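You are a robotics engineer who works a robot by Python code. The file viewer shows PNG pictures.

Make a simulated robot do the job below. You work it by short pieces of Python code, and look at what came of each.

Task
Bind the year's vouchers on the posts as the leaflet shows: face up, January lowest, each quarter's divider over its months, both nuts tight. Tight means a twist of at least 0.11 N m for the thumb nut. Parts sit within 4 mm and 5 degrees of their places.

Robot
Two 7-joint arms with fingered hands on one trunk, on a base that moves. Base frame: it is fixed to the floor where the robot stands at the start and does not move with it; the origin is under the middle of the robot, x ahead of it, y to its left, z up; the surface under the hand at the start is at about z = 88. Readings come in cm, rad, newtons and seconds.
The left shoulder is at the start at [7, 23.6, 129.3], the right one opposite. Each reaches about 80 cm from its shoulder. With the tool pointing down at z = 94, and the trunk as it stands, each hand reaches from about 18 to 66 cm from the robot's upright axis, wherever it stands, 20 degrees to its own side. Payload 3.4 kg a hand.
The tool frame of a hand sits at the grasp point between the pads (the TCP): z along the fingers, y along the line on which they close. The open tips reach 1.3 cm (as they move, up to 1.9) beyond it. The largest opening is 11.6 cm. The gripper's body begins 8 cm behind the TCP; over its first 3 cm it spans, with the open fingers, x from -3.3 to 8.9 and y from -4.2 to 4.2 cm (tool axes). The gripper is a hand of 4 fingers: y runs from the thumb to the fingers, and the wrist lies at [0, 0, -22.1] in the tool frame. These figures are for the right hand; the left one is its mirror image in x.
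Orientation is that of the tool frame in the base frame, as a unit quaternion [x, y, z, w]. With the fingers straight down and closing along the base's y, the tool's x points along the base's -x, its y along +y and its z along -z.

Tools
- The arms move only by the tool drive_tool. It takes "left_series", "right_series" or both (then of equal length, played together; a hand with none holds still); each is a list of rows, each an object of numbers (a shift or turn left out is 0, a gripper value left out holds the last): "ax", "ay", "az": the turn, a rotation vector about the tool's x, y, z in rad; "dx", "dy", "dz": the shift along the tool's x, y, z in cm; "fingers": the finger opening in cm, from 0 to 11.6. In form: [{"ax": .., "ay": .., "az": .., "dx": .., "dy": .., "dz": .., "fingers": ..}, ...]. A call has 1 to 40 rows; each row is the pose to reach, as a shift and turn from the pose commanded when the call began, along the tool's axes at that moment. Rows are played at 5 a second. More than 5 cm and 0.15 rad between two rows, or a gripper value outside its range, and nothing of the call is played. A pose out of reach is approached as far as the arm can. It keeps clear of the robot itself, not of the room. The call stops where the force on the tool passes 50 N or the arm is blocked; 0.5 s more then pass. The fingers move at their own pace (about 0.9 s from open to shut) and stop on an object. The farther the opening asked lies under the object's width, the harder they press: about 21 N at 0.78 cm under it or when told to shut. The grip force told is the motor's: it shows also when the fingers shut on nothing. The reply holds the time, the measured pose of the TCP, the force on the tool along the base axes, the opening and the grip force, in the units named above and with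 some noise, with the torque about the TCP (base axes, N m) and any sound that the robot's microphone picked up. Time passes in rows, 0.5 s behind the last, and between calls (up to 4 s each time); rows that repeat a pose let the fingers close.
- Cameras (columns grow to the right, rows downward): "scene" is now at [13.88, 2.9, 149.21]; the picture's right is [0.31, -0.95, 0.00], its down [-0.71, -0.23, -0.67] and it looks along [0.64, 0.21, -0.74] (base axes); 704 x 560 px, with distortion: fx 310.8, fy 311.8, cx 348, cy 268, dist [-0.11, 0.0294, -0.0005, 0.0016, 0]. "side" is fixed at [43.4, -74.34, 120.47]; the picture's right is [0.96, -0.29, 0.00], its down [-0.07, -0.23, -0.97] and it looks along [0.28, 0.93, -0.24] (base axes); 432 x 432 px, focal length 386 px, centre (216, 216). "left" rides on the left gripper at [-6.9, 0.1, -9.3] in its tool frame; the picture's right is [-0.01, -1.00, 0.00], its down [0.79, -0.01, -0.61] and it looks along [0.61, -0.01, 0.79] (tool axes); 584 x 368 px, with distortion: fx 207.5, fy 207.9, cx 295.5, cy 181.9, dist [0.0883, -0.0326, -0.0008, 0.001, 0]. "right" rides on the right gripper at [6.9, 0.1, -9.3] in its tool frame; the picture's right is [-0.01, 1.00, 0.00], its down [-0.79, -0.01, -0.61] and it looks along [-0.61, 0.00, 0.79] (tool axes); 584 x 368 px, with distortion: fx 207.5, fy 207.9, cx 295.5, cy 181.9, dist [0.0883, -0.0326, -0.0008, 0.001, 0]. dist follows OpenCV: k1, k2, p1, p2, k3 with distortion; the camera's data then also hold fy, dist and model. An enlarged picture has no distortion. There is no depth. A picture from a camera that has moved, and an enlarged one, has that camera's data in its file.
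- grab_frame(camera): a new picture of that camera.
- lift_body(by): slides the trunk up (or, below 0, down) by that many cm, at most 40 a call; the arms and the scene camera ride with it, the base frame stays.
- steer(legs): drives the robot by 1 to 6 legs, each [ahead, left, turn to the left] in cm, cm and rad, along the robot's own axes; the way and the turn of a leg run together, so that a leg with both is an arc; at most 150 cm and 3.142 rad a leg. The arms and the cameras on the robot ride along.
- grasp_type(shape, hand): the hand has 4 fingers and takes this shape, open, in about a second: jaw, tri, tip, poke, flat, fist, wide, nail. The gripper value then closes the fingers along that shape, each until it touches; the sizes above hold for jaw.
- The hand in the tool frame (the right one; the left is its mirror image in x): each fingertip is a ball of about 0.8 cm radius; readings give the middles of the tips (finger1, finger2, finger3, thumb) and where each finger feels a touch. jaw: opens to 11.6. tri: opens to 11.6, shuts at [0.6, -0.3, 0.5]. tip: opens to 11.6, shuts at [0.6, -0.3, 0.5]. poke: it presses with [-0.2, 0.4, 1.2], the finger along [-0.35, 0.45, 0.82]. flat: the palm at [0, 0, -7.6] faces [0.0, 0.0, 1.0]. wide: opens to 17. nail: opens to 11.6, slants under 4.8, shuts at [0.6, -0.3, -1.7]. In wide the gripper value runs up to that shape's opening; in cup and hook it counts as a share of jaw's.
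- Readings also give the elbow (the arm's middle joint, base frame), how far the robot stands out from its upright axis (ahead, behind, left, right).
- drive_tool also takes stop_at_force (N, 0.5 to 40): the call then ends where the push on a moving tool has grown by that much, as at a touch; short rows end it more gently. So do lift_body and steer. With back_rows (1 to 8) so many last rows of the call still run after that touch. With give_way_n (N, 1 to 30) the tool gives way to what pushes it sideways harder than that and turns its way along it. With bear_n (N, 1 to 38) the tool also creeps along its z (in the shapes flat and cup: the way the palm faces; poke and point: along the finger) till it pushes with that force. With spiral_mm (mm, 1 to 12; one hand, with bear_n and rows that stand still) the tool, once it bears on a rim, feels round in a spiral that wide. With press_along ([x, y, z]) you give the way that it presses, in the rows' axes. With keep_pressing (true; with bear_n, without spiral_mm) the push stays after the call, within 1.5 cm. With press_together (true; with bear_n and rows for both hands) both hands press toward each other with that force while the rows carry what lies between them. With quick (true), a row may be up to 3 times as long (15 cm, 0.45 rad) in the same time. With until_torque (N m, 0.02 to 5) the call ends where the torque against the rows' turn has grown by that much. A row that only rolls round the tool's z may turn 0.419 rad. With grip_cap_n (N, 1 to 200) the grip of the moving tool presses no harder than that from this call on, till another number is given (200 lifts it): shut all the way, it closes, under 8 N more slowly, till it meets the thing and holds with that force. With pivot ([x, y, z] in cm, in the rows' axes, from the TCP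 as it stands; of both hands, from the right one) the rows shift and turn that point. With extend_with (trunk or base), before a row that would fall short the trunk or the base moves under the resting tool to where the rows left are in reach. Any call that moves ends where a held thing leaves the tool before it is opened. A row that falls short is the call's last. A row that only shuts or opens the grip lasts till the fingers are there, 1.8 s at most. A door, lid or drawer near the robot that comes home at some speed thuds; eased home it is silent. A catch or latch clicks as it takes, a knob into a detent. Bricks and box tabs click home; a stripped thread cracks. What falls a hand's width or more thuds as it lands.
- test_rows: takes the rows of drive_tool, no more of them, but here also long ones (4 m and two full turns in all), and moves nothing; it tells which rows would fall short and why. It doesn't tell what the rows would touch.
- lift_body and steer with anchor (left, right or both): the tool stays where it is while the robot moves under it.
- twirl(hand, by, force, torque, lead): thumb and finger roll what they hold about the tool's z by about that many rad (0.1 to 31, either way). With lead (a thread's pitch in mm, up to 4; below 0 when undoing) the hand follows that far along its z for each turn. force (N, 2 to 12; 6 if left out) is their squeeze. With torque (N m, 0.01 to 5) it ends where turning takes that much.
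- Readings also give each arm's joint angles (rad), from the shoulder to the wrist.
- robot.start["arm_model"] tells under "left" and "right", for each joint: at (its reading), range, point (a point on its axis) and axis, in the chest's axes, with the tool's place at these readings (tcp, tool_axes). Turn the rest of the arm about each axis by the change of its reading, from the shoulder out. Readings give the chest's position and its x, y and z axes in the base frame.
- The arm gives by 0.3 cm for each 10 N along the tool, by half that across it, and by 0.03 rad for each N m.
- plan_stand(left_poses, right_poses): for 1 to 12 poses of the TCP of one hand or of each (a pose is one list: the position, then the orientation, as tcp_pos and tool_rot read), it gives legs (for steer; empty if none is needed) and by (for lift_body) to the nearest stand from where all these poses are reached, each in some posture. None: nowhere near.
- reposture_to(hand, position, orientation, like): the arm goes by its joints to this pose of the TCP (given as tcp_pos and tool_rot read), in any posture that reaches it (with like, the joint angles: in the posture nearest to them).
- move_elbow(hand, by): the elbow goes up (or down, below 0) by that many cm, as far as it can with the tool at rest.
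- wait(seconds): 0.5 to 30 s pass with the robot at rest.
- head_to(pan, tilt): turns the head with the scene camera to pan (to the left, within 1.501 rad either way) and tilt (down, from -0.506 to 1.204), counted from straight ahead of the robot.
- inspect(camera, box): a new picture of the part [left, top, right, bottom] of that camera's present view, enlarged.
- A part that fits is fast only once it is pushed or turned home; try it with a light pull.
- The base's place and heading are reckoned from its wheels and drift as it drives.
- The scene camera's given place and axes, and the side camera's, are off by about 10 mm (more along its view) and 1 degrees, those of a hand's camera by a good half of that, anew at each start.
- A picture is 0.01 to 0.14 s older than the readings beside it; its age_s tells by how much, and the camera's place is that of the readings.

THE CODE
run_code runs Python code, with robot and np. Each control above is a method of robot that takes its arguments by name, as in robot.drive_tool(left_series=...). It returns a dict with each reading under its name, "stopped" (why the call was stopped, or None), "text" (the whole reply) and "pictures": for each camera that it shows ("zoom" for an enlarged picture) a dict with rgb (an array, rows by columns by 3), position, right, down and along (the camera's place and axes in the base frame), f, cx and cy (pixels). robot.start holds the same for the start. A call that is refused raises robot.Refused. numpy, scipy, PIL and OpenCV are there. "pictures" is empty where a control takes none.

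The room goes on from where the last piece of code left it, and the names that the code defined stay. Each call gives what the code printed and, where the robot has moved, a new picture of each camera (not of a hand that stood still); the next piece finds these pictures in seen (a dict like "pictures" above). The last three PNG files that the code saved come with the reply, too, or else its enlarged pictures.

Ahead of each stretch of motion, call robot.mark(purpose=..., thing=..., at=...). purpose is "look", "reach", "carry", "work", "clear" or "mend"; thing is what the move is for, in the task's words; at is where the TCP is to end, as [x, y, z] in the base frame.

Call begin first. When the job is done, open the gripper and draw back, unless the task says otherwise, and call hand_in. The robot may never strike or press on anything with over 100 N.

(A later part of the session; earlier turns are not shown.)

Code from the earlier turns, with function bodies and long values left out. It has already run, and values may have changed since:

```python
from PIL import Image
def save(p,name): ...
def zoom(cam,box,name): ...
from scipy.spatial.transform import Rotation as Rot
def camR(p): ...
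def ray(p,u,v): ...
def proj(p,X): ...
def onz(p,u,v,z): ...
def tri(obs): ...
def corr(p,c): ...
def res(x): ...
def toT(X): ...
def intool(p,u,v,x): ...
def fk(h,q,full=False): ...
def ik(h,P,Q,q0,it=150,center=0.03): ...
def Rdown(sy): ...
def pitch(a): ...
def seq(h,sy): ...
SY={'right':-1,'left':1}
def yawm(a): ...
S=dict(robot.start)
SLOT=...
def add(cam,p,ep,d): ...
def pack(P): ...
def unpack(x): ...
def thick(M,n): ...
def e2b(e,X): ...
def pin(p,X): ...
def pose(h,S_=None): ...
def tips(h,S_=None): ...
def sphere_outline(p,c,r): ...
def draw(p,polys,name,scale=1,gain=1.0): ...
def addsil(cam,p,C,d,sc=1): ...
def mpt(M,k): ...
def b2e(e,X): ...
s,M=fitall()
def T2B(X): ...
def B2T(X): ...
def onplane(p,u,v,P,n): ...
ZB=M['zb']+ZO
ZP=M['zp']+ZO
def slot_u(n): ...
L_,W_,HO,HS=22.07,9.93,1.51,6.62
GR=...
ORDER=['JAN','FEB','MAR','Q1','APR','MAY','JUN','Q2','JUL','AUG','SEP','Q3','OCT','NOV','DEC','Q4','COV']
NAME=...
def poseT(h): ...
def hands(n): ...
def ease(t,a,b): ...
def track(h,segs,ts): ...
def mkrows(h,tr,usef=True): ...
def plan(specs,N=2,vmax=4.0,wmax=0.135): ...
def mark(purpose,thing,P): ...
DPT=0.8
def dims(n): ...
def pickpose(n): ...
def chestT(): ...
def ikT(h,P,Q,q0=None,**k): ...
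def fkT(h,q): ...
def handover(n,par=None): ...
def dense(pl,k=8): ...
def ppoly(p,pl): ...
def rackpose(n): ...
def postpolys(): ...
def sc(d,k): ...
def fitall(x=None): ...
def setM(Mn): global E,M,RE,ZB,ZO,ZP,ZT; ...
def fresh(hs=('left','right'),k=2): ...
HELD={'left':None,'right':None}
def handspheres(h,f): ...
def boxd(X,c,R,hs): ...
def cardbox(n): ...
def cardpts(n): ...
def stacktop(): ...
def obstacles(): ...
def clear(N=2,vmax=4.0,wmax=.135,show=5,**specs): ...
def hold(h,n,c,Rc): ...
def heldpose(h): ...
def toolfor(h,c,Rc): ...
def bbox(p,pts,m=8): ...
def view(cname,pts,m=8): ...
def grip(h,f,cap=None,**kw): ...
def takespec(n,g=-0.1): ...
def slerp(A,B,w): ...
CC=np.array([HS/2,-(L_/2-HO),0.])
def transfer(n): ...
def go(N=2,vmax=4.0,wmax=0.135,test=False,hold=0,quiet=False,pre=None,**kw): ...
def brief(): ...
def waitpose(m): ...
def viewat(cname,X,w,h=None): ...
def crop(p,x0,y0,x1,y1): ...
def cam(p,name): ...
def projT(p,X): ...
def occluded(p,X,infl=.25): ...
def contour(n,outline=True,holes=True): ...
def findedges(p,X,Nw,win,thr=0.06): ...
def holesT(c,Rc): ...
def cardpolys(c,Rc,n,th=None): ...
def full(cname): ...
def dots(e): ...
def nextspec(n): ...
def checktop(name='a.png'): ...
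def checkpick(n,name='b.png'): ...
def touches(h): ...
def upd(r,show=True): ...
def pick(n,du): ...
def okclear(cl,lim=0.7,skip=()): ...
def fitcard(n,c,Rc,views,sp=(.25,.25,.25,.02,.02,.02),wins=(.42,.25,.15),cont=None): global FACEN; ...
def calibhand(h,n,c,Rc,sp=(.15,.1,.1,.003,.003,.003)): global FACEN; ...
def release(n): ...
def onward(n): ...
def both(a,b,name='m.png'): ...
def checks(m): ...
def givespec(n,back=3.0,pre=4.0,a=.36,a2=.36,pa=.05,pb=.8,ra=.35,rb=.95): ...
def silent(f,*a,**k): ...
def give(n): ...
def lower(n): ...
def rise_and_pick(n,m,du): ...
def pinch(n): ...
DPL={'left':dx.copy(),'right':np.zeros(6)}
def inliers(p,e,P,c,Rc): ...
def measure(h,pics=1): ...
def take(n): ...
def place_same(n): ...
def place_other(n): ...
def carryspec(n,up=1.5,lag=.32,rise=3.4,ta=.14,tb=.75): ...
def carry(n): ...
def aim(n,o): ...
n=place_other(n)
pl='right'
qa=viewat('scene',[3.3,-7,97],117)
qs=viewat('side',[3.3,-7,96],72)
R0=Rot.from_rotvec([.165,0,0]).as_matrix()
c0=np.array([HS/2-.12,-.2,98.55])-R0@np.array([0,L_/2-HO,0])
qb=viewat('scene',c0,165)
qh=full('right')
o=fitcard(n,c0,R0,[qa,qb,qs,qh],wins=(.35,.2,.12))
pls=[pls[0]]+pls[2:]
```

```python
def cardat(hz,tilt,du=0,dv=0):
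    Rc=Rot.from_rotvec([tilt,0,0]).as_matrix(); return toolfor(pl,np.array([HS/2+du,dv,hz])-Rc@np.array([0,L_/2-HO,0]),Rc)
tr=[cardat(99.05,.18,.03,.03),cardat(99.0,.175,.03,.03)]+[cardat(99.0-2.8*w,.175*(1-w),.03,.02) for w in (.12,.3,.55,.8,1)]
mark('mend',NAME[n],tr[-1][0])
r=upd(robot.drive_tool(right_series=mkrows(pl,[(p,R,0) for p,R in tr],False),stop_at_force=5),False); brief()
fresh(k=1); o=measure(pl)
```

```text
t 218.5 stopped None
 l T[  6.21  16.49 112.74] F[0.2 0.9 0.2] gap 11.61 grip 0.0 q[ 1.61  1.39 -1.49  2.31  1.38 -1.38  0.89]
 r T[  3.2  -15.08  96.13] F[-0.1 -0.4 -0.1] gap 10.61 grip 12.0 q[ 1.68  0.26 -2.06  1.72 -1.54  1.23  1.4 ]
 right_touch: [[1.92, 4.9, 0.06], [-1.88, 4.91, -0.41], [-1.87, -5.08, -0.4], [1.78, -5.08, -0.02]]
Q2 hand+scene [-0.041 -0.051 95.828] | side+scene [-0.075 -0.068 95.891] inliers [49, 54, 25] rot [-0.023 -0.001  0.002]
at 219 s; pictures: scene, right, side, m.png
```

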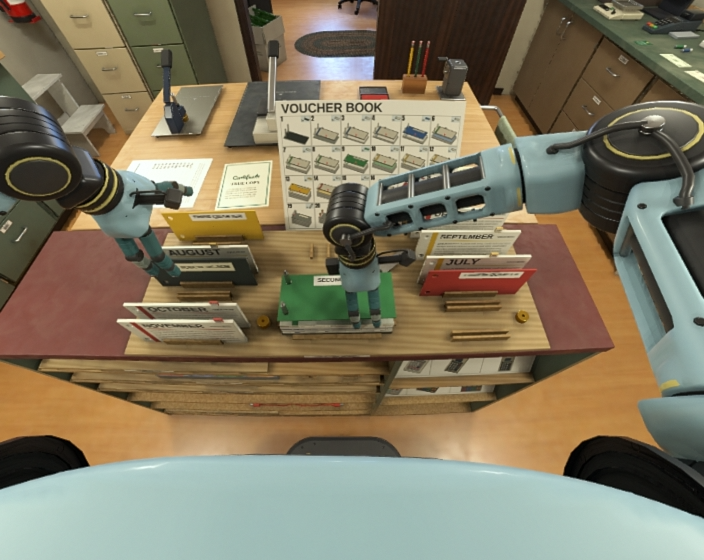

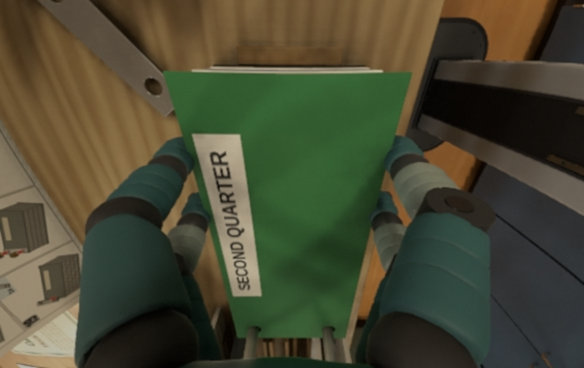

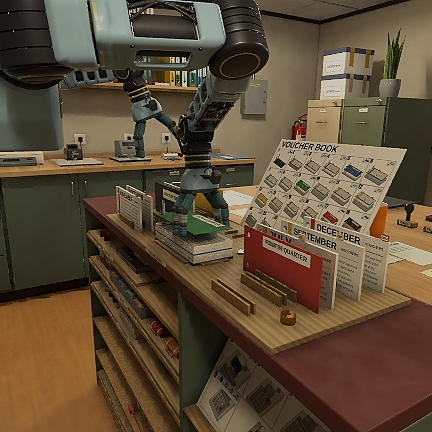

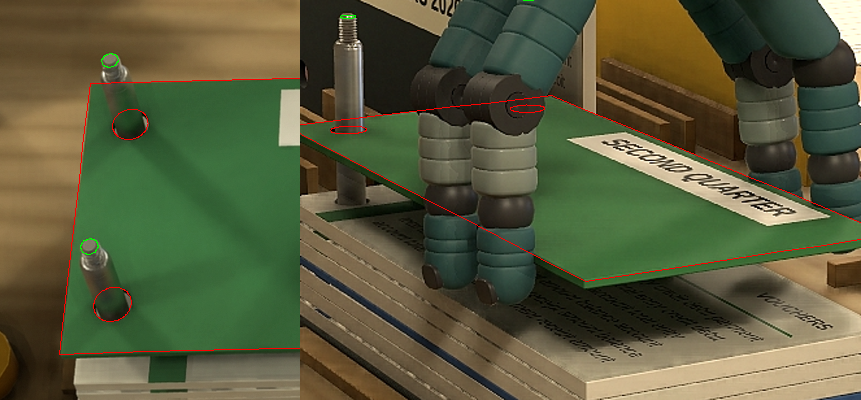

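```python
def measure(h,pics=1):
    fresh(k=1); n=HELD[h][0]; c,Rc=heldpose(h); sp=(.2,.25,.25,.02,.02,.02)
    qa=viewat('scene',c+[0,6.5,0],117); qb=viewat('scene',c,165); qs=viewat('side',c+[0,-1,0],72); qh=corr(robot.inspect(camera=h,box=[120,0,470,330])['pictures']['zoom'],M[h]+DPL[h])
    o1=fitcard(n,c,Rc,[qa,qb,qh],sp=sp); d=o1[0]-B2T(qa['position']); d/=np.linalg.norm(d); P=contour(n)[0]; res=[]
    for k in (-.2,0,.2):
        o=fitcard(n,o1[0]+k*d,o1[1],[qa,qb,qs,qs],sp=sp,wins=(.15,.1)); dd=np.linalg.norm(holesT(o[0],o[1]).mean(0)-holesT(o1[0],o1[1]).mean(0))
        res.append((inliers(qs,o[5][2],P,o[0],o[1])-60*dd,k,o))
    sc_,k,o=max(res,key=lambda x:x[0])
    print(n,'hand+scene',holesT(o1[0],o1[1]).mean(0)-[HS/2,0,0],'| side+scene',holesT(o[0],o[1]).mean(0)-[HS/2,0,0],'score',[round(x[0]) for x in res],'rot',Rot.from_matrix(o[1]).as_rotvec())
    o=o1 if sc_<18 else ((o[0]+o1[0])/2,slerp(o[1],o1[1],.5))
    if pics:
        pls=cardpolys(o[0],o[1],n); pls=[pls[0]]+pls[2:]
        draw(qa,[(ppoly(qa,x),'red') for x in pls]+[(ppoly(qa,x),'lime') for x in postpolys()[:2]],'a.png',1,1.2)
        draw(qs,[(ppoly(qs,x),'red') for x in pls]+[(ppoly(qs,x),'lime') for x in postpolys()[:2]],'b.png',1.3,1.5)
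        Image.open('a.png').crop((150,80,450,480)).save('a.png'); Image.open('b.png').crop((0,100,561,500)).save('b.png'); both('a.png','b.png')
    return o
def thread(n):
    pl=hands(n)[1]; o=measure(pl,0); aim(n,o); H=holesT(o[0],o[1]); err=np.linalg.norm(H[:,:2]-[[0,0],[HS,0]],axis=1).max()
    if H[0,2]>ZP and (err>.13 or abs(Rot.from_matrix(o[1]).as_rotvec()[0])>.025):
        P1_,Q=toolfor(pl,CC+[0,0,ZP+.7],np.eye(3)); P2_,Q=toolfor(pl,CC+[0,0,ZP-.6+thick(M,n)/2],np.eye(3)); P1_[2]=min(P1_[2],poseT(pl)[0][2]+.4)
        mark('carry',NAME[n],P2_); go(N=4,stop_at_force=3,quiet=True,**{pl:[(P1_,Q,None,0,.5),(P2_,None,None,.4,1)]})
        if S['stopped']: brief(); raise Exception('stopped at the tips')
        fresh(k=1); o=measure(pl,0); aim(n,o)
def lower(n):
    pk,pl=hands(n); P,Q=toolfor(pl,CC+[0,0,stacktop()+thick(M,n)/2+.08],np.eye(3)); p=poseT(pl)[0]; d=p[2]-P[2]
    mark('carry',NAME[n],P); N=int(max(4,d/.9+2))
    go(N=N,stop_at_force=3,**{pl:[(np.r_[P[:2],p[2]],Q,None,0,1./N),(P,None,None,.6/N,1)]})
    if S['stopped'] and poseT(pl)[0][2]-P[2]>.45: raise Exception('stopped high')
    t=np.array(S[pl+'_touch']); sl=np.polyfit(t[:,0],t[:,2],1)[0]; Rr=HELD[pl][2]; print(' slope in fingers %.3f expected %.3f'%(sl,Rr[2,1]/Rr[0,1]))
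    if abs(sl-Rr[2,1]/Rr[0,1])>.09: raise Exception('card pivoted')
    return P
def place_same(n):
    m=ORDER[ORDER.index(n)+1]; du=checkpick(m,'pk.png'); Image.open('pk.png').crop((230,0,530,440)).save('pk.png')
    if abs(du)>.4: raise Exception('card off')
    thread(n); lower(n); release(n); rise_and_pick(n,m,du); checktop('a.png'); Image.open('a.png').crop((0,40,704,480)).save('a.png'); both('a.png','pk.png'); return m
def place_other(n):
    m=ORDER[ORDER.index(n)+1]; thread(n); lower(n); release(n); onward(n); fresh(k=1); du=checks(m)
    if abs(du)>.4: raise Exception('card off')
    pick(m,du); return m
n=place_other(n)
```

```text
Q2 hand+scene [-0.042 -0.051 95.83 ] | side+scene [-0.076 -0.069 95.891] score [45, 50, 22] rot [-0.023 -0.001  0.002]
t 220.2 stopped None
 l T[  6.18  16.48 112.74] F[0.2 0.5 1.1] gap 11.61 grip 0.1 q[ 1.61  1.39 -1.49  2.31  1.38 -1.38  0.89]
 r T[  3.05 -15.03  93.87] F[-0.   0.3  3.1] gap 10.61 grip 11.6 q[ 1.64  0.26 -2.09  1.7  -1.59  1.18  1.42]
 right_touch: [[1.9, 4.95, 0.14], [-1.92, 4.88, -0.17], [-1.89, -5.09, -0.27], [1.73, -5.14, -0.04]]
 rows 4 err {'right': (array([-0.29, -0.13, -0.03]), 0.006)}
 slope in fingers 0.073 expected 0.118
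19 rows; clearances [('r-stack', (0.7, 1)), ('r-JULtab', (0.9, 19)), ('r-JUL', (1.7, 19))]
t 226.1 stopped None
 l T[  6.2  16.3 112.8] F[-0.2 -0.1  0.3] gap 11.61 grip 0.0 q[ 1.61  1.39 -1.49  2.31  1.39 -1.38  0.89]
 r T[  9.98 -42.55 101.68] F[ 0.7  0.2 -0.6] gap 1.07 grip 0.1 q[ 1.83  1.07 -2.09  1.72 -1.49  1.26  0.59]
 rows 19 err {'right': (array([-0.09, -0.12, -0.15]), 0.006)}
Q2 on stack: off [-0.029 -0.062  0.056 -0.001 -0.007  0.001] [133, 101] 0.012 holes [-0.04  -0.066  6.58  -0.058]
JUL top edge off model by -0.01; TCP off card by -0.01
pinch: gap 0.12 touch [[1.9, 0.46, 0.45], [-1.87, 0.44, 0.41], [-1.86, -0.21, 0.45], [1.86, -0.22, 0.36]] mean F [-0.14, 0.0, 0.11]
at 229 s; pictures: scene, right, side, m.png
```

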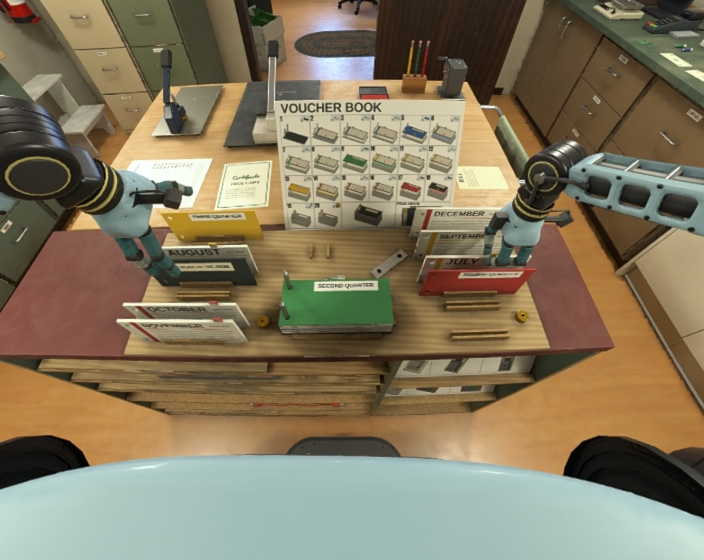

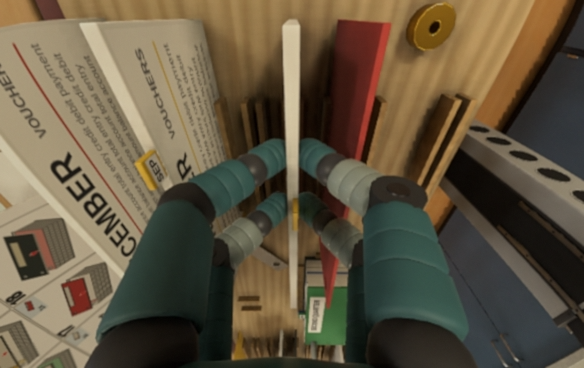

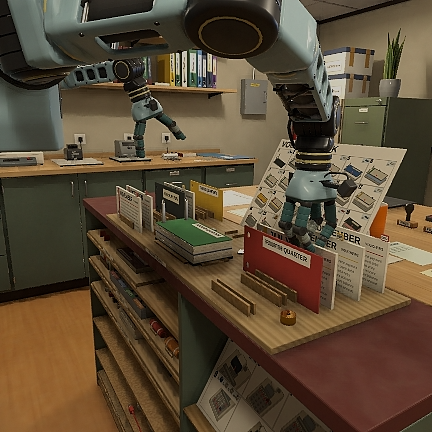

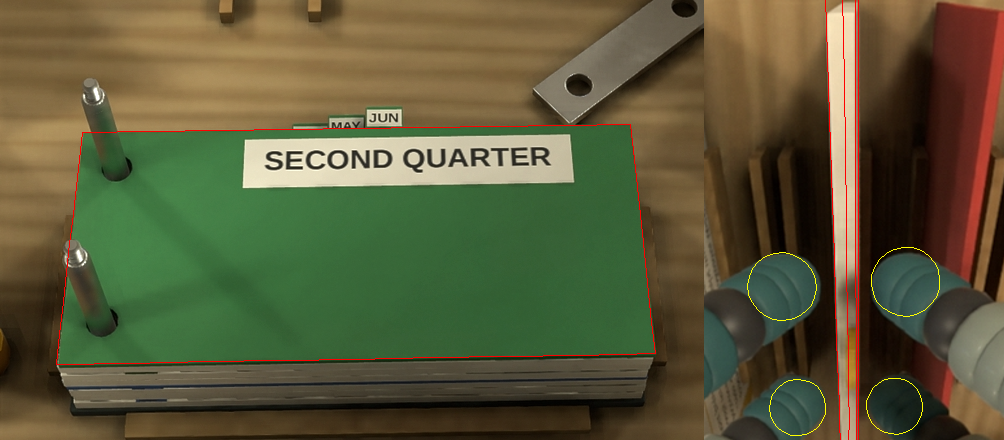

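```python
GR['JUL']=(14.9,7.1)
give(n)
```

```text
give (0, 4, 0.36, 0.05, 0.8, 0.35, 0.95) clearance 2.2
t 234.2 stopped None
 l T[  4.64 -10.25 110.14] F[0.9 0.6 0. ] gap 11.61 grip 0.0 q[ 1.52  0.38 -1.94  2.36  0.2  -1.7   1.91]
 r T[  8.51 -19.18 112.83] F[ 0.1  0.7 -1.3] gap 0.12 grip 14.8 q[ 1.81  0.37 -1.88  1.23 -0.89  1.69  1.  ]
 right_touch: [[1.91, 0.33, 0.4], [-1.89, 0.38, 0.44], [-1.82, -0.2, 0.42], [1.82, -0.12, 0.41]]
 rows 18 err {'left': (array([ 0.31,  0.16, -0.18]), 0.007), 'right': (array([0.18, 0.02, 0.06]), 0.01)}
at 234 s; pictures: scene, right, left, side
```

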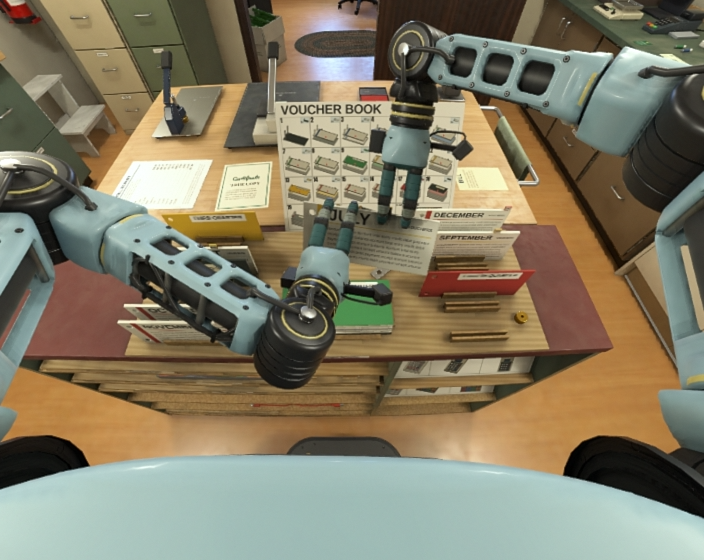

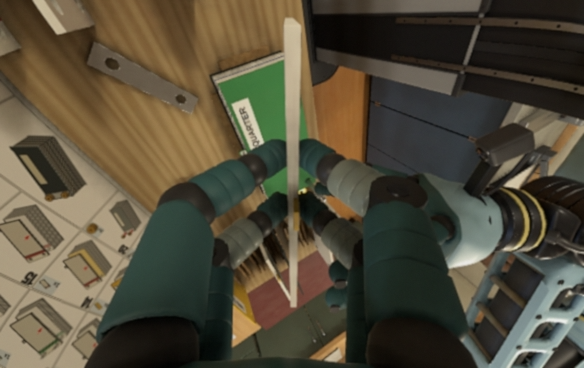

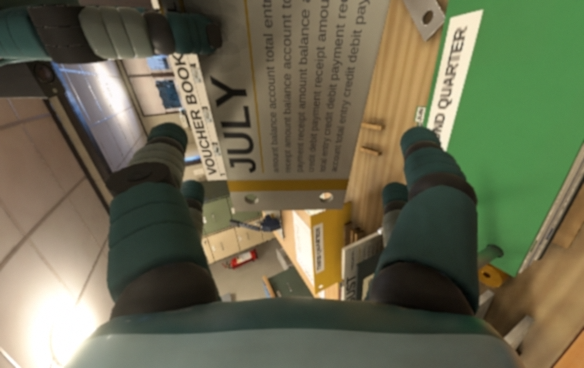

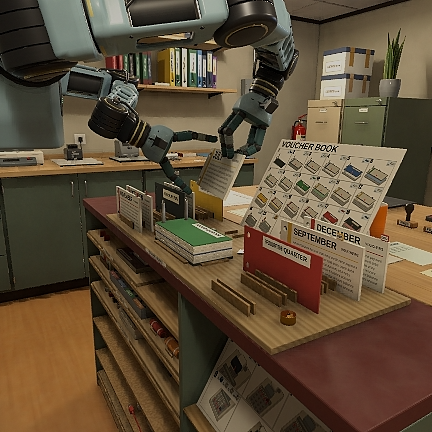

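```python
take(n); carry(n); o=measure(hands(n)[1])
```

```text
JUL in giver [ 0.142 -0.114 -0.    -0.    -0.009  0.01 ] [84, 94] 0.035
take: gap 10.2 touch [[-1.86, 5.04, -0.4], [1.93, 4.93, -0.28], [1.91, -4.92, -0.2], [-1.96, -5.03, -0.22]] F [0.15, 0.33, 0.17]
card in taker [-3.96   0.026 -0.046] tilt [0.005 0.003 0.003]
carry {} [('r-heldJUL', (0.8, 1)), ('JUL-post0', (1.5, 22)), ('JUL-post6', (1.5, 22))]
t 242.4 stopped None
 l T[  3.25  -5.74 101.37] F[-0.5  0.3 -0.1] gap 10.27 grip 11.9 q[ 1.42  0.48 -1.62  1.85  1.4  -1.49  1.4 ]
 r T[  5.9  -35.6  113.22] F[ 0.  -0.3  0.3] gap 11.56 grip 0.1 q[ 2.08  1.33 -1.99  2.32 -1.74  1.29  0.95]
 left_touch: [[-1.97, 5.03, -0.24], [1.93, 4.97, -0.31], [1.93, -5.07, -0.22], [-1.97, -4.97, -0.05]]
 rows 23 err {'left': (array([-0.06, -0.17, -0.03]), 0.004), 'right': (array([-0.1 , -0.1 ,  0.22]), 0.008)}
JUL hand+scene [  0.125  -0.034 101.48 ] | side+scene [  0.047  -0.057 101.611] score [34, 30, 31] rot [ 0.016 -0.031 -0.   ]
at 242 s; pictures: scene, right, left, side, m.png
```

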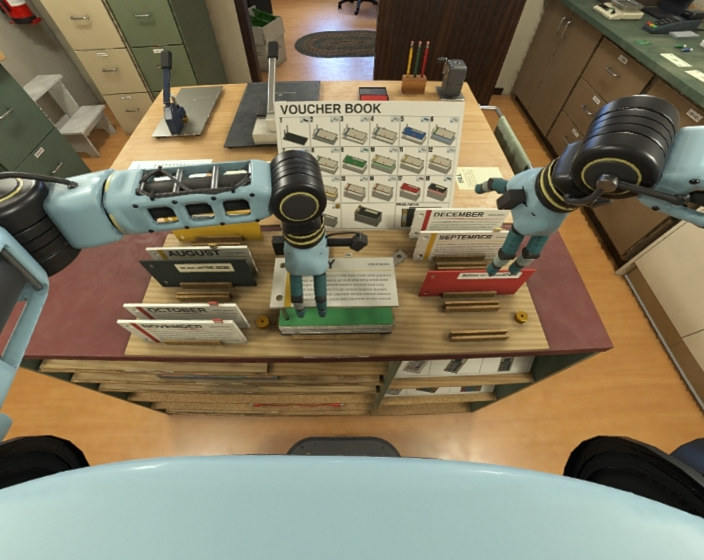

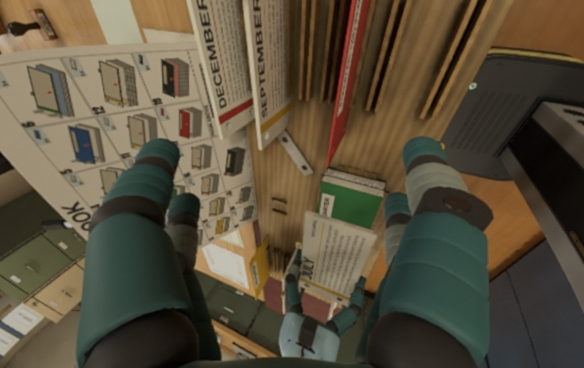

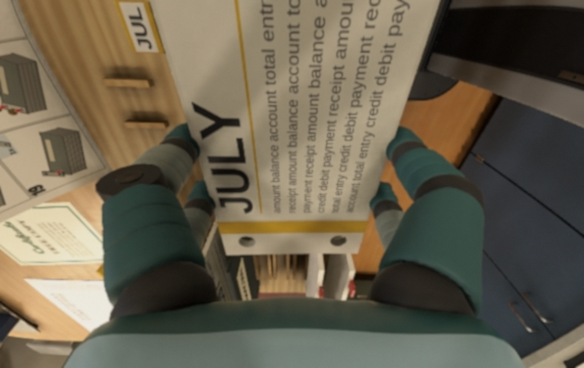

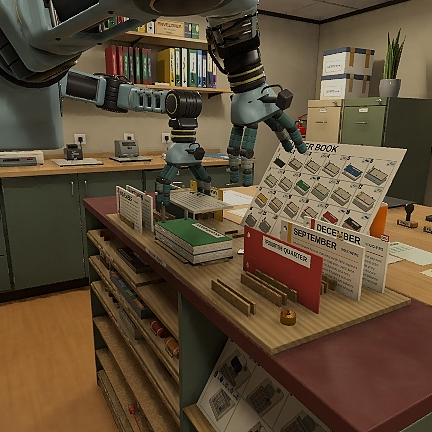

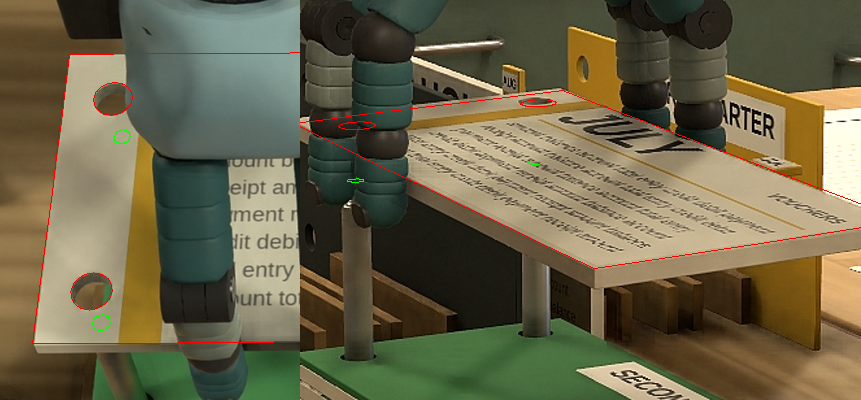

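```python
def pickpose(n):
    pk=hands(n)[0]; d=0.65 if n=='AUG' else DPT
    return np.array([slot_u(n),M['v'+SLOT[n][0]]-GR[n][0],ZB+dims(n)[1]-d+.5]),Rdown(SY[pk])
GR['AUG']=(15.5,8.4); GR['SEP']=(15.8,8.7); GR['Q3']=(16,9)
n=place_other(n); give(n)
```

```text
JUL hand+scene [  0.126  -0.034 101.478] | side+scene [  0.044  -0.058 101.615] score [34, 31, 31] rot [ 0.016 -0.031 -0.   ]
t 246.7 stopped stopped in row 10 (left hand): the force on the tool changed by as much as was asked; the commanded pose now lies on the row's line, as far along as the tool got
 l T[ 3.25 -5.72 94.19] F[0.4 0.8 1.7] gap 10.36 grip 11.9 q[ 1.32  0.45 -1.73  1.77  1.3  -1.36  1.38]
 r T[  5.9  -35.61 113.26] F[-0.   0.4  0.2] gap 11.56 grip 0.1 q[ 2.09  1.32 -1.99  2.31 -1.72  1.3   0.95]
 left_touch: [[-1.87, 4.99, -0.27], [1.83, 4.99, -0.22], [1.91, -4.98, -0.1], [-1.9, -4.97, -0.12]] | stopped in row 10 (left hand): the force on the tool changed by as much as was asked; the commanded pose now lies on the row's line, as far along as the tool got
 rows 10 err {'left': (array([ 0.16, -0.04, -0.03]), 0.004)}
 slope in fingers 0.009 expected -0.000
16 rows; clearances [('l-stack', (0.8, 1)), ('l-AUGtab', (1.1, 16)), ('l-COV', (1.8, 16))]
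t 251.4 stopped None
 l T[ 13.19  15.3  101.82] F[ 0.9 -1.1  0.4] gap 1.17 grip 0.0 q[ 1.43  0.91 -1.57  1.63  1.48 -1.47  0.74]
 r T[  5.82 -35.56 113.27] F[0.5 0.2 0.2] gap 11.56 grip 0.0 q[ 2.09  1.33 -1.98  2.31 -1.72  1.3   0.95]
 rows 16 err {'left': (array([-0.18,  0.29, -0.16]), 0.005)}
JUL on stack: off [ 0.011 -0.044  0.063 -0.003 -0.01  -0.   ] [132, 99] 0.016 holes [ 0.012 -0.044  6.632 -0.045]
AUG top edge off model by -0.05; TCP off card by -0.17
pinch: gap 0.22 touch [[-1.93, 0.25, 0.54], [1.89, 0.28, 0.32], [1.92, -0.34, 0.39], [-1.87, -0.34, 0.42]] mean F [0.03, -0.07, -0.16]
give (3.5, 4.5, 0.36, 0.05, 0.8, 0.25, 0.85) clearance 2.2
t 258.6 stopped None
 l T[ 12.43 -10.   111.35] F[-0.1  0.2 -1.3] gap 0.22 grip 14.6 q[ 1.56 -0.04 -1.48  0.68  1.83 -1.89  0.93]
 r T[  2.09  -4.1  110.32] F[ 0.3 -0.7  0.3] gap 11.56 grip 0.1 q[ 1.91 -0.13 -2.08  2.2  -2.52  1.69  2.37]
 left_touch: [[-1.9, 0.36, 0.48], [1.96, 0.31, 0.42], [1.95, -0.28, 0.4], [-1.89, -0.31, 0.4]]
 rows 18 err {'left': (array([ 0.11, -0.17, -0.09]), 0.005), 'right': (array([-0.  , -0.14, -0.08]), 0.004)}
at 259 s; pictures: scene, right, left, side, m.png
```

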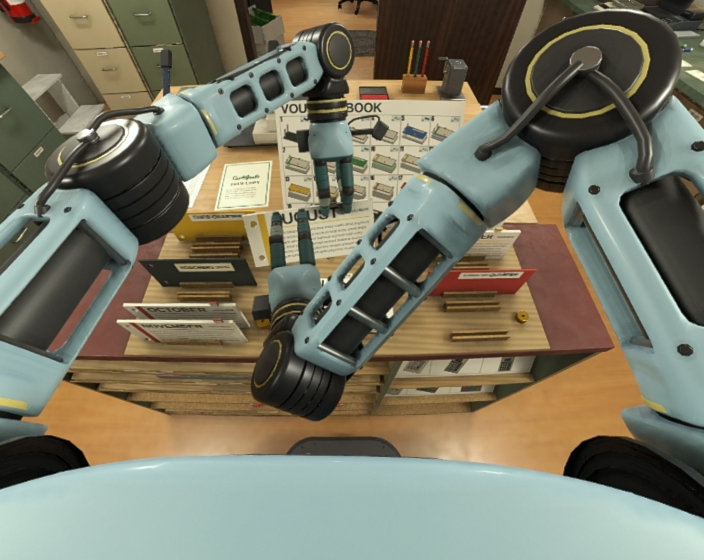

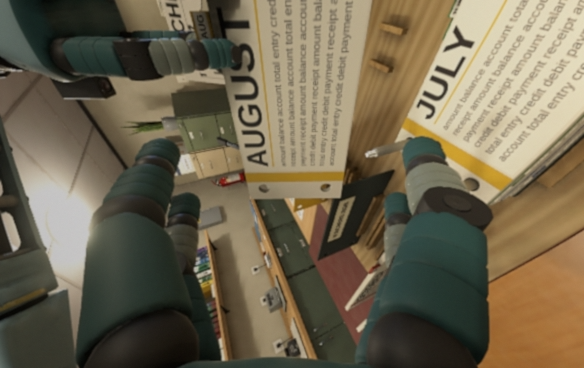

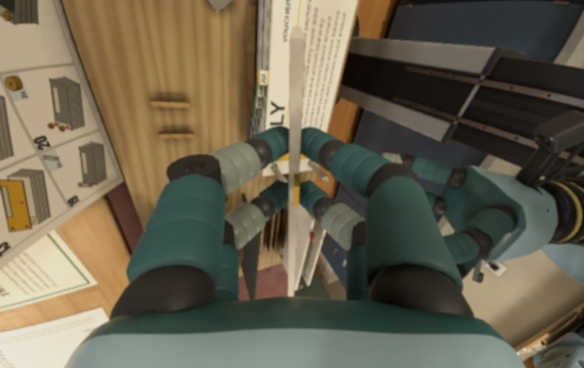

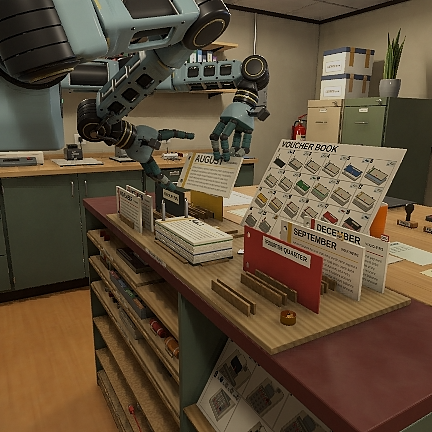

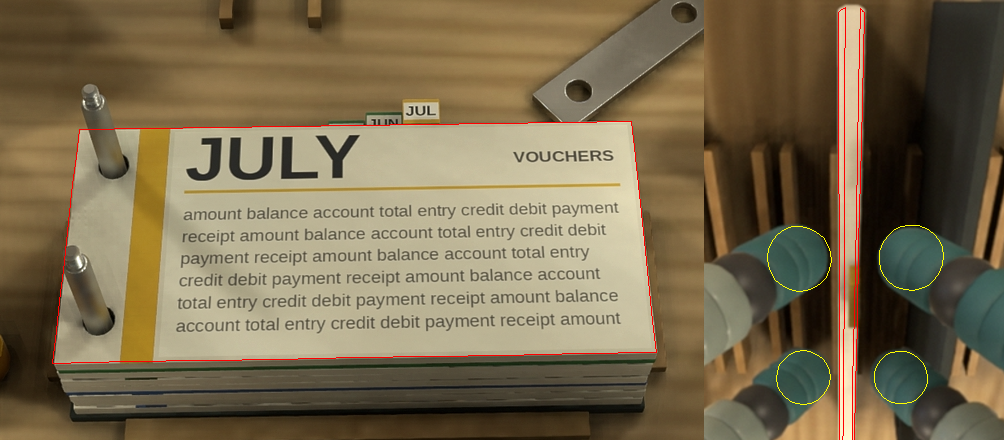

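```python
take(n); carry(n); o=measure(hands(n)[1])
```

```text
AUG in giver [ 0.264 -0.197 -0.008 -0.002 -0.001  0.012] [103, 103] 0.039
take: gap 10.49 touch [[1.92, 5.0, 0.01], [-1.89, 4.96, 0.01], [-1.91, -5.02, -0.01], [1.85, -5.05, 0.0]] F [0.05, 0.16, 0.5]
card in taker [ 2.515 -0.152 -0.223] tilt [ 0.003 -0.003 -0.002]
carry {'lag': 0.38, 'rise': 3.9} [('l-heldAUG', (0.3, 1)), ('hands', (1.1, 10)), ('AUG-post0', (1.5, 25))]
t 268.6 stopped None
 l T[  5.94  16.52 112.94] F[1.1 0.4 0.2] gap 11.61 grip 0.1 q[ 1.48  1.4  -1.37  2.33  1.36 -1.4   0.89]
 r T[  3.02  -7.01 101.36] F[-0.6  0.   0.2] gap 10.49 grip 12.3 q[ 1.66  0.18 -1.87  1.66 -1.51  1.28  1.45]
 right_touch: [[2.0, 5.02, -0.01], [-1.9, 5.02, -0.02], [-1.85, -5.05, 0.02], [1.81, -5.0, 0.06]]
 rows 26 err {'left': (array([-0.06,  0.02, -0.06]), 0.005), 'right': (array([-0.29, -0.  , -0.32]), 0.006)}
AUG hand+scene [ -0.153   0.061 101.151] | side+scene [ -0.214   0.041 101.223] score [43, 43, -15] rot [ 0.    -0.015  0.009]
at 269 s; pictures: scene, right, left, side, m.png
```

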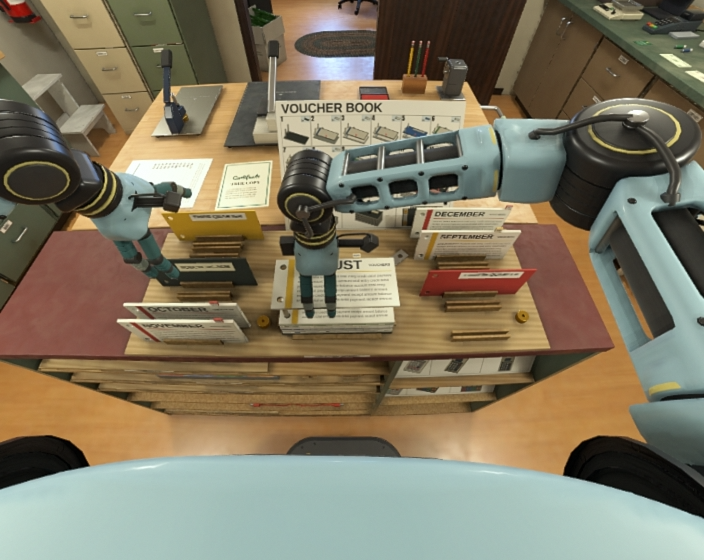

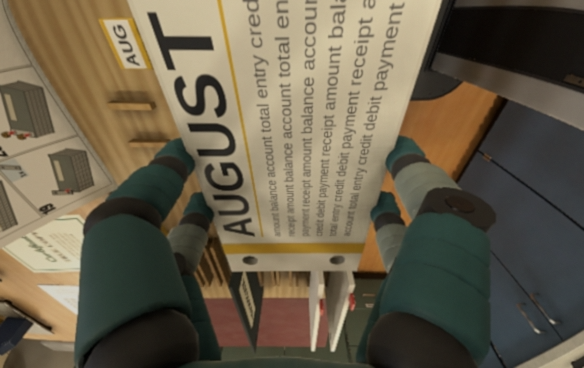

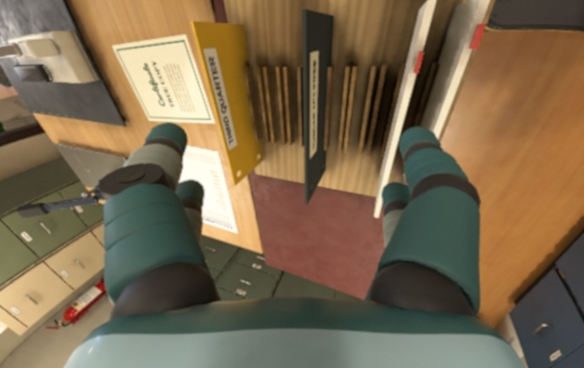

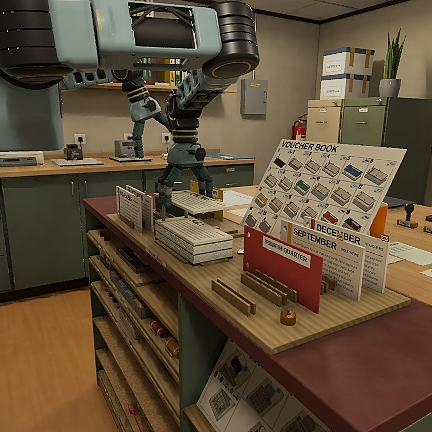

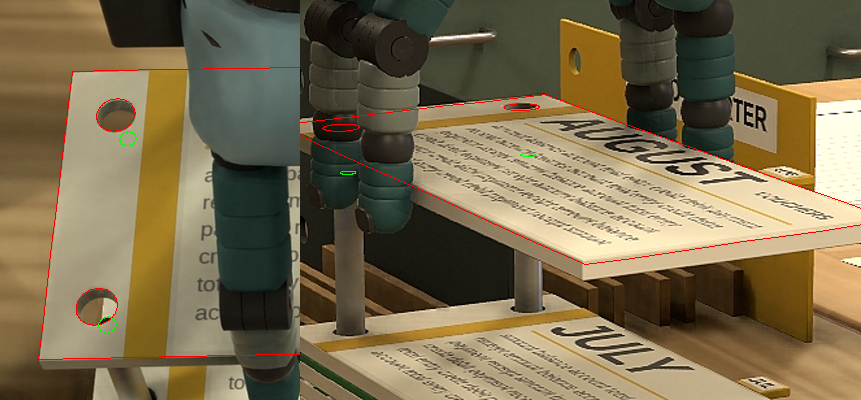

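```python
GR['OCT']=(4.8,11.6); GR['NOV']=(5.6,12.6); GR['COV']=(6.5,13.5); GR['DEC']=(16.8,9.8); GR['Q4']=(16.8,9.8)
n=place_other(n); give(n)
```

```text
AUG hand+scene [ -0.151   0.062 101.147] | side+scene [ -0.215   0.041 101.223] score [43, 42, -17] rot [ 0.    -0.015  0.009]
AUG hand+scene [ 0.003  0.027 99.776] | side+scene [ 0.012  0.033 99.739] score [48, 48, 45] rot [-0.    -0.011  0.001]
t 272.6 stopped None
 l T[  5.96  16.52 112.94] F[0.1 0.2 0.5] gap 11.61 grip 0.1 q[ 1.48  1.4  -1.37  2.33  1.36 -1.4   0.89]
 r T[ 3.25 -7.06 94.99] F[ 0.4 -0.1  2. ] gap 10.48 grip 12.5 q[ 1.54  0.13 -1.95  1.57 -1.6   1.19  1.44]
 right_touch: [[1.9, 4.93, -0.03], [-1.88, 4.94, 0.05], [-1.85, -4.96, 0.1], [1.85, -5.01, 0.08]]
 rows 7 err {'right': (array([-0.1 , -0.02,  0.01]), 0.003)}
 slope in fingers -0.014 expected 0.000
26 rows; clearances [('r-stack', (0.8, 2)), ('r-SEPtab', (0.9, 26)), ('r-SEP', (1.7, 26))]
t 280.1 stopped None
 l T[  5.92  16.38 112.83] F[-0.1  0.1  0.5] gap 11.61 grip 0.1 q[ 1.49  1.4  -1.37  2.33  1.36 -1.4   0.89]
 r T[ 16.44 -43.42 101.61] F[ 0.8  0.1 -0.6] gap 1.30 grip 0.1 q[ 1.63  0.89 -1.87  1.34 -1.47  1.33  0.43]
 rows 26 err {'right': (array([-0.19, -0.09, -0.22]), 0.008)}
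AUG on stack: off [-0.025  0.003  0.083 -0.002 -0.01  -0.   ] [133, 99] 0.016 holes [-0.024  0.003  6.596  0.003]
SEP top edge off model by 0.07; TCP off card by -0.12
pinch: gap 0.36 touch [[1.89, 0.37, 0.36], [-1.9, 0.29, 0.47], [-1.91, -0.34, 0.43], [1.84, -0.29, 0.41]] mean F [0.25, -0.14, 0.0]
give (0, 4, 0.36, 0.05, 0.8, 0.35, 0.95) clearance 1.5
t 287.9 stopped None
 l T[  4.03 -11.76 110.47] F[-0.3 -0.1 -0.1] gap 11.61 grip 0.1 q[ 1.53  0.32 -1.91  2.34  0.26 -1.73  1.91]
 r T[  8.11 -20.1  112.55] F[ 0.8 -0.8 -1. ] gap 0.37 grip 15.6 q[ 1.76  0.42 -1.79  1.26 -0.96  1.74  1.03]
 right_touch: [[1.91, 0.3, 0.35], [-1.88, 0.33, 0.42], [-1.89, -0.25, 0.47], [1.83, -0.17, 0.41]]
 rows 18 err {'left': (array([0.03, 0.22, 0.15]), 0.006), 'right': (array([-0.  , -0.11, -0.13]), 0.006)}
at 288 s; pictures: scene, right, left, side, m.png
```

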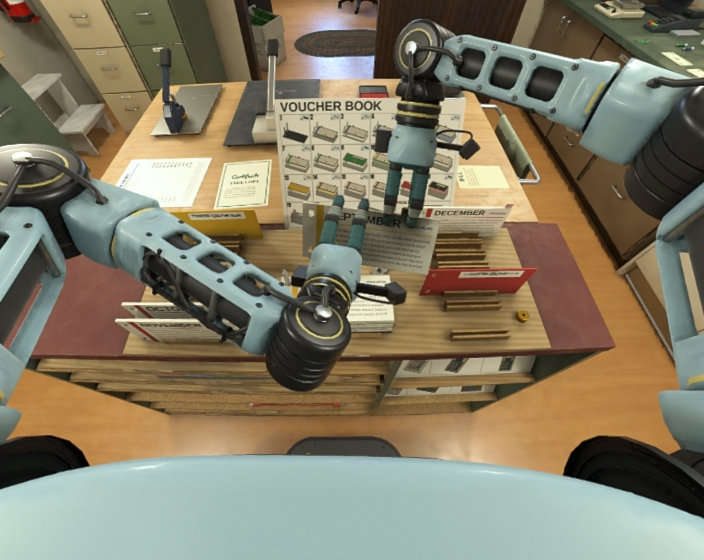

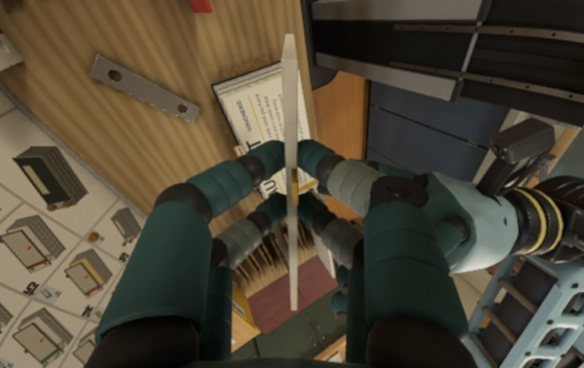

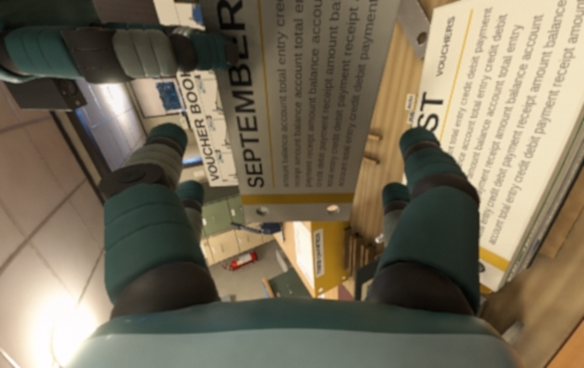

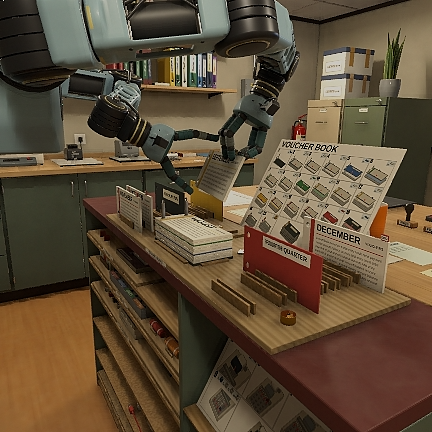

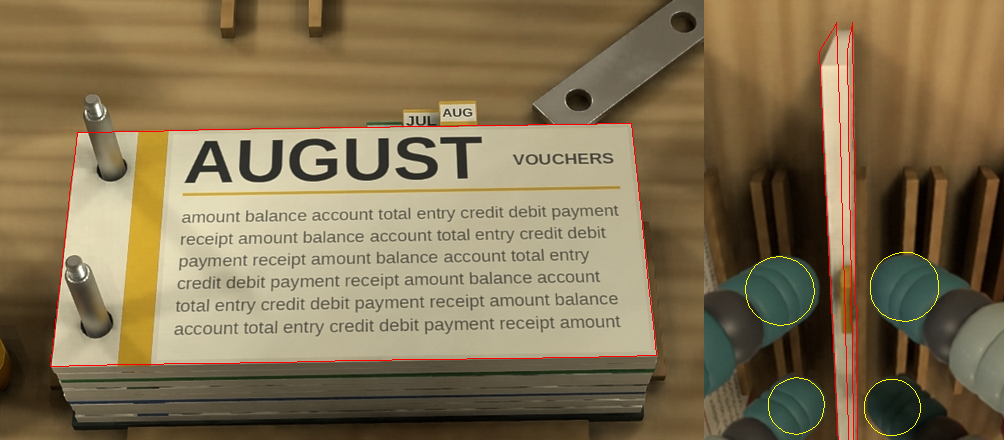

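```python
M['tm']=0.592
take(n); carry(n); o=measure(hands(n)[1])
```

```text
SEP in giver [ 0.12  -0.     0.004  0.001 -0.005  0.009] [90, 91] 0.045
take: gap 10.1 touch [[-1.86, 4.97, -0.42], [1.91, 4.91, -0.44], [1.87, -4.95, -0.31], [-1.8, -4.94, -0.33]] F [0.11, -0.01, -0.15]
card in taker [-2.192 -0.017 -0.081] tilt [0.002 0.002 0.003]
carry {} [('r-heldSEP', (0.8, 2)), ('hands', (1.4, 1)), ('SEP-post0', (1.5, 22))]
t 296.5 stopped None
 l T[  3.56  -7.26 100.99] F[0.3 0.1 0.1] gap 10.10 grip 11.7 q[ 1.4   0.43 -1.6   1.81  1.4  -1.51  1.41]
 r T[  5.86 -35.51 113.02] F[-0.3 -0.5  0.5] gap 11.54 grip 0.0 q[ 1.98  1.34 -1.87  2.32 -1.75  1.32  0.95]
 left_touch: [[-1.87, 4.97, -0.26], [1.89, 4.98, -0.3], [1.91, -4.96, -0.33], [-1.72, -5.04, -0.22]]
 rows 23 err {'left': (array([ 0.25,  0.08, -0.31]), 0.002), 'right': (array([-0.14, -0.01,  0.02]), 0.001)}
SEP hand+scene [  0.276   0.068 101.126] | side+scene [  0.212   0.047 101.235] score [36, 35, 32] rot [ 0.006 -0.024  0.005]
at 296 s; pictures: scene, right, left, side, m.png
```

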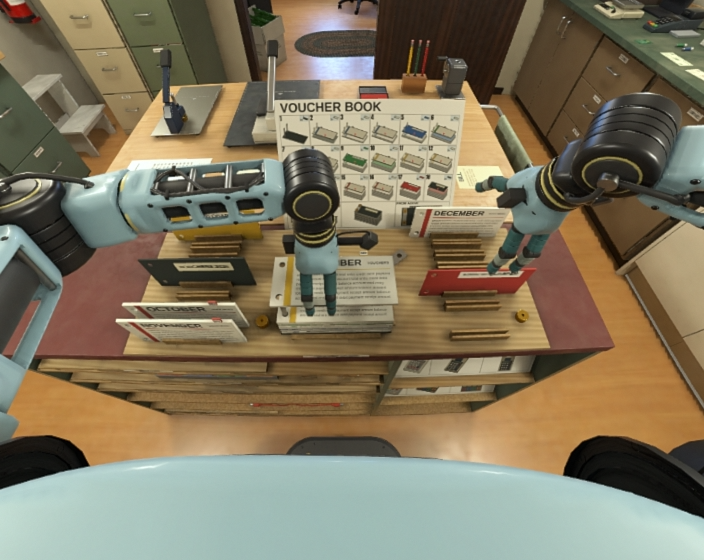

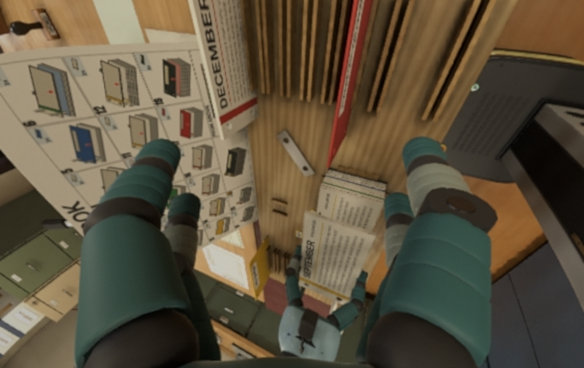

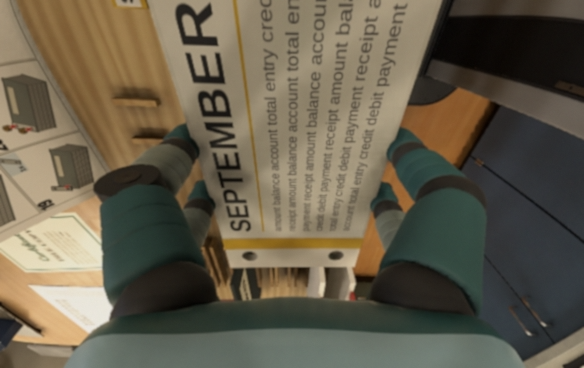

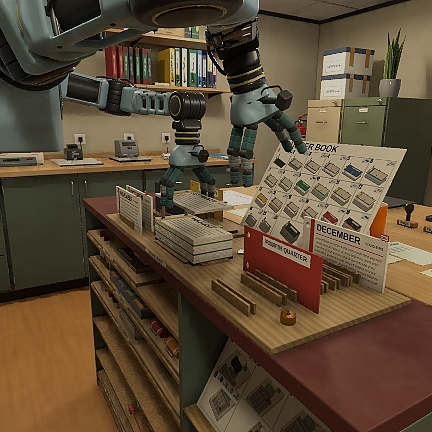

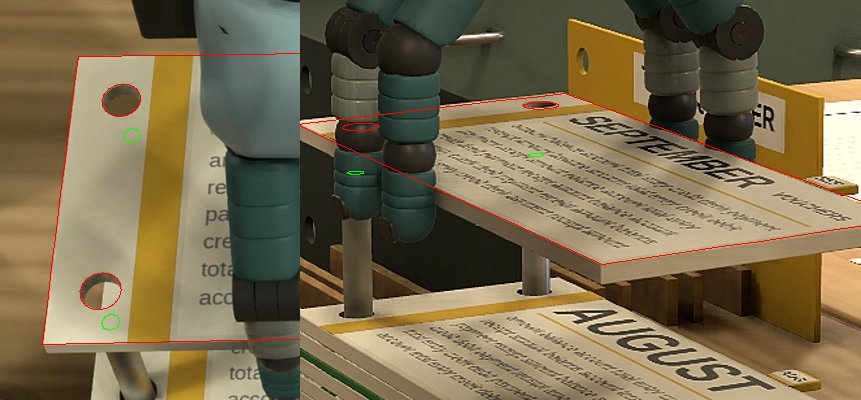

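```python
n=place_other(n); give(n)
```

```text
SEP hand+scene [  0.276   0.067 101.127] | side+scene [  0.211   0.046 101.236] score [36, 35, 32] rot [ 0.006 -0.024  0.005]
SEP hand+scene [-0.04   0.084 99.566] | side+scene [-0.125  0.058 99.699] score [33, 29, 29] rot [ 0.007 -0.023  0.005]
t 300.6 stopped stopped in row 6 (left hand): the force on the tool changed by as much as was asked; the commanded pose now lies on the row's line, as far along as the tool got
 l T[ 3.26 -7.4  95.27] F[-0.6  0.7  2.2] gap 10.10 grip 11.8 q[ 1.31  0.4  -1.67  1.75  1.29 -1.42  1.39]
 r T[  5.87 -35.51 113.03] F[-0.3 -0.3  0. ] gap 11.54 grip 0.0 q[ 1.98  1.33 -1.87  2.32 -1.75  1.32  0.95]
 left_touch: [[-1.88, 4.99, -0.2], [1.87, 4.99, -0.27], [1.89, -4.99, -0.21], [-1.8, -5.07, -0.11]] | stopped in row 6 (left hand): the force on the tool changed by as much as was asked; the commanded pose now lies on the row's line, as far along as the tool got
 rows 6 err {'left': (array([ 0.12, -0.05, -0.15]), 0.005)}
 slope in fingers -0.023 expected -0.000
20 rows; clearances [('l-stack', (0.7, 1)), ('l-Q3', (1.7, 20)), ('l-post0', (4.0, 1))]
t 306.6 stopped None
 l T[ 23.34  14.61 101.87] F[ 0.1 -0.7  0.8] gap 1.26 grip 0.0 q[ 1.41  0.54 -1.48  0.96  1.46 -1.49  0.44]
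 r T[  5.86 -35.51 113.05] F[ 0.5  0.2 -0.5] gap 11.54 grip 0.0 q[ 1.97  1.34 -1.88  2.32 -1.76  1.32  0.95]
 rows 20 err {'left': (array([0.04, 0.1 , 0.04]), 0.005)}
SEP on stack: off [-0.013 -0.045  0.015 -0.003 -0.01  -0.004] [132, 98] 0.016 holes [ 0.029 -0.031  6.648 -0.06 ]
Q3 top edge off model by -0.22; TCP off card by 0.07
pinch: gap 0.02 touch [[-1.92, 0.2, 0.52], [1.93, 0.27, 0.51], [1.94, -0.12, 0.44], [-1.79, -0.12, 0.36]] mean F [0.17, -0.19, 0.28]
give (3, 4, 0.36, 0.05, 0.8, 0.35, 0.95) clearance 2.1
t 314.3 stopped None
 l T[ 11.83 -10.31 111.4 ] F[-0.3  0.4 -0.1] gap 0.02 grip 15.3 q[ 1.53 -0.03 -1.39  0.72  1.76 -1.92  0.98]
 r T[  2.64  -4.58 110.26] F[-0.3  0.2 -0.2] gap 11.54 grip 0.1 q[ 1.9  -0.09 -2.08  2.22 -2.54  1.68  2.35]
 left_touch: [[-1.89, 0.16, 0.37], [1.94, 0.25, 0.4], [1.92, -0.08, 0.41], [-1.84, -0.05, 0.37]]
 rows 18 err {'left': (array([-0.02, -0.07, -0.1 ]), 0.004), 'right': (array([ 0.01, -0.09,  0.07]), 0.003)}
at 314 s; pictures: scene, right, left, side, m.png
```

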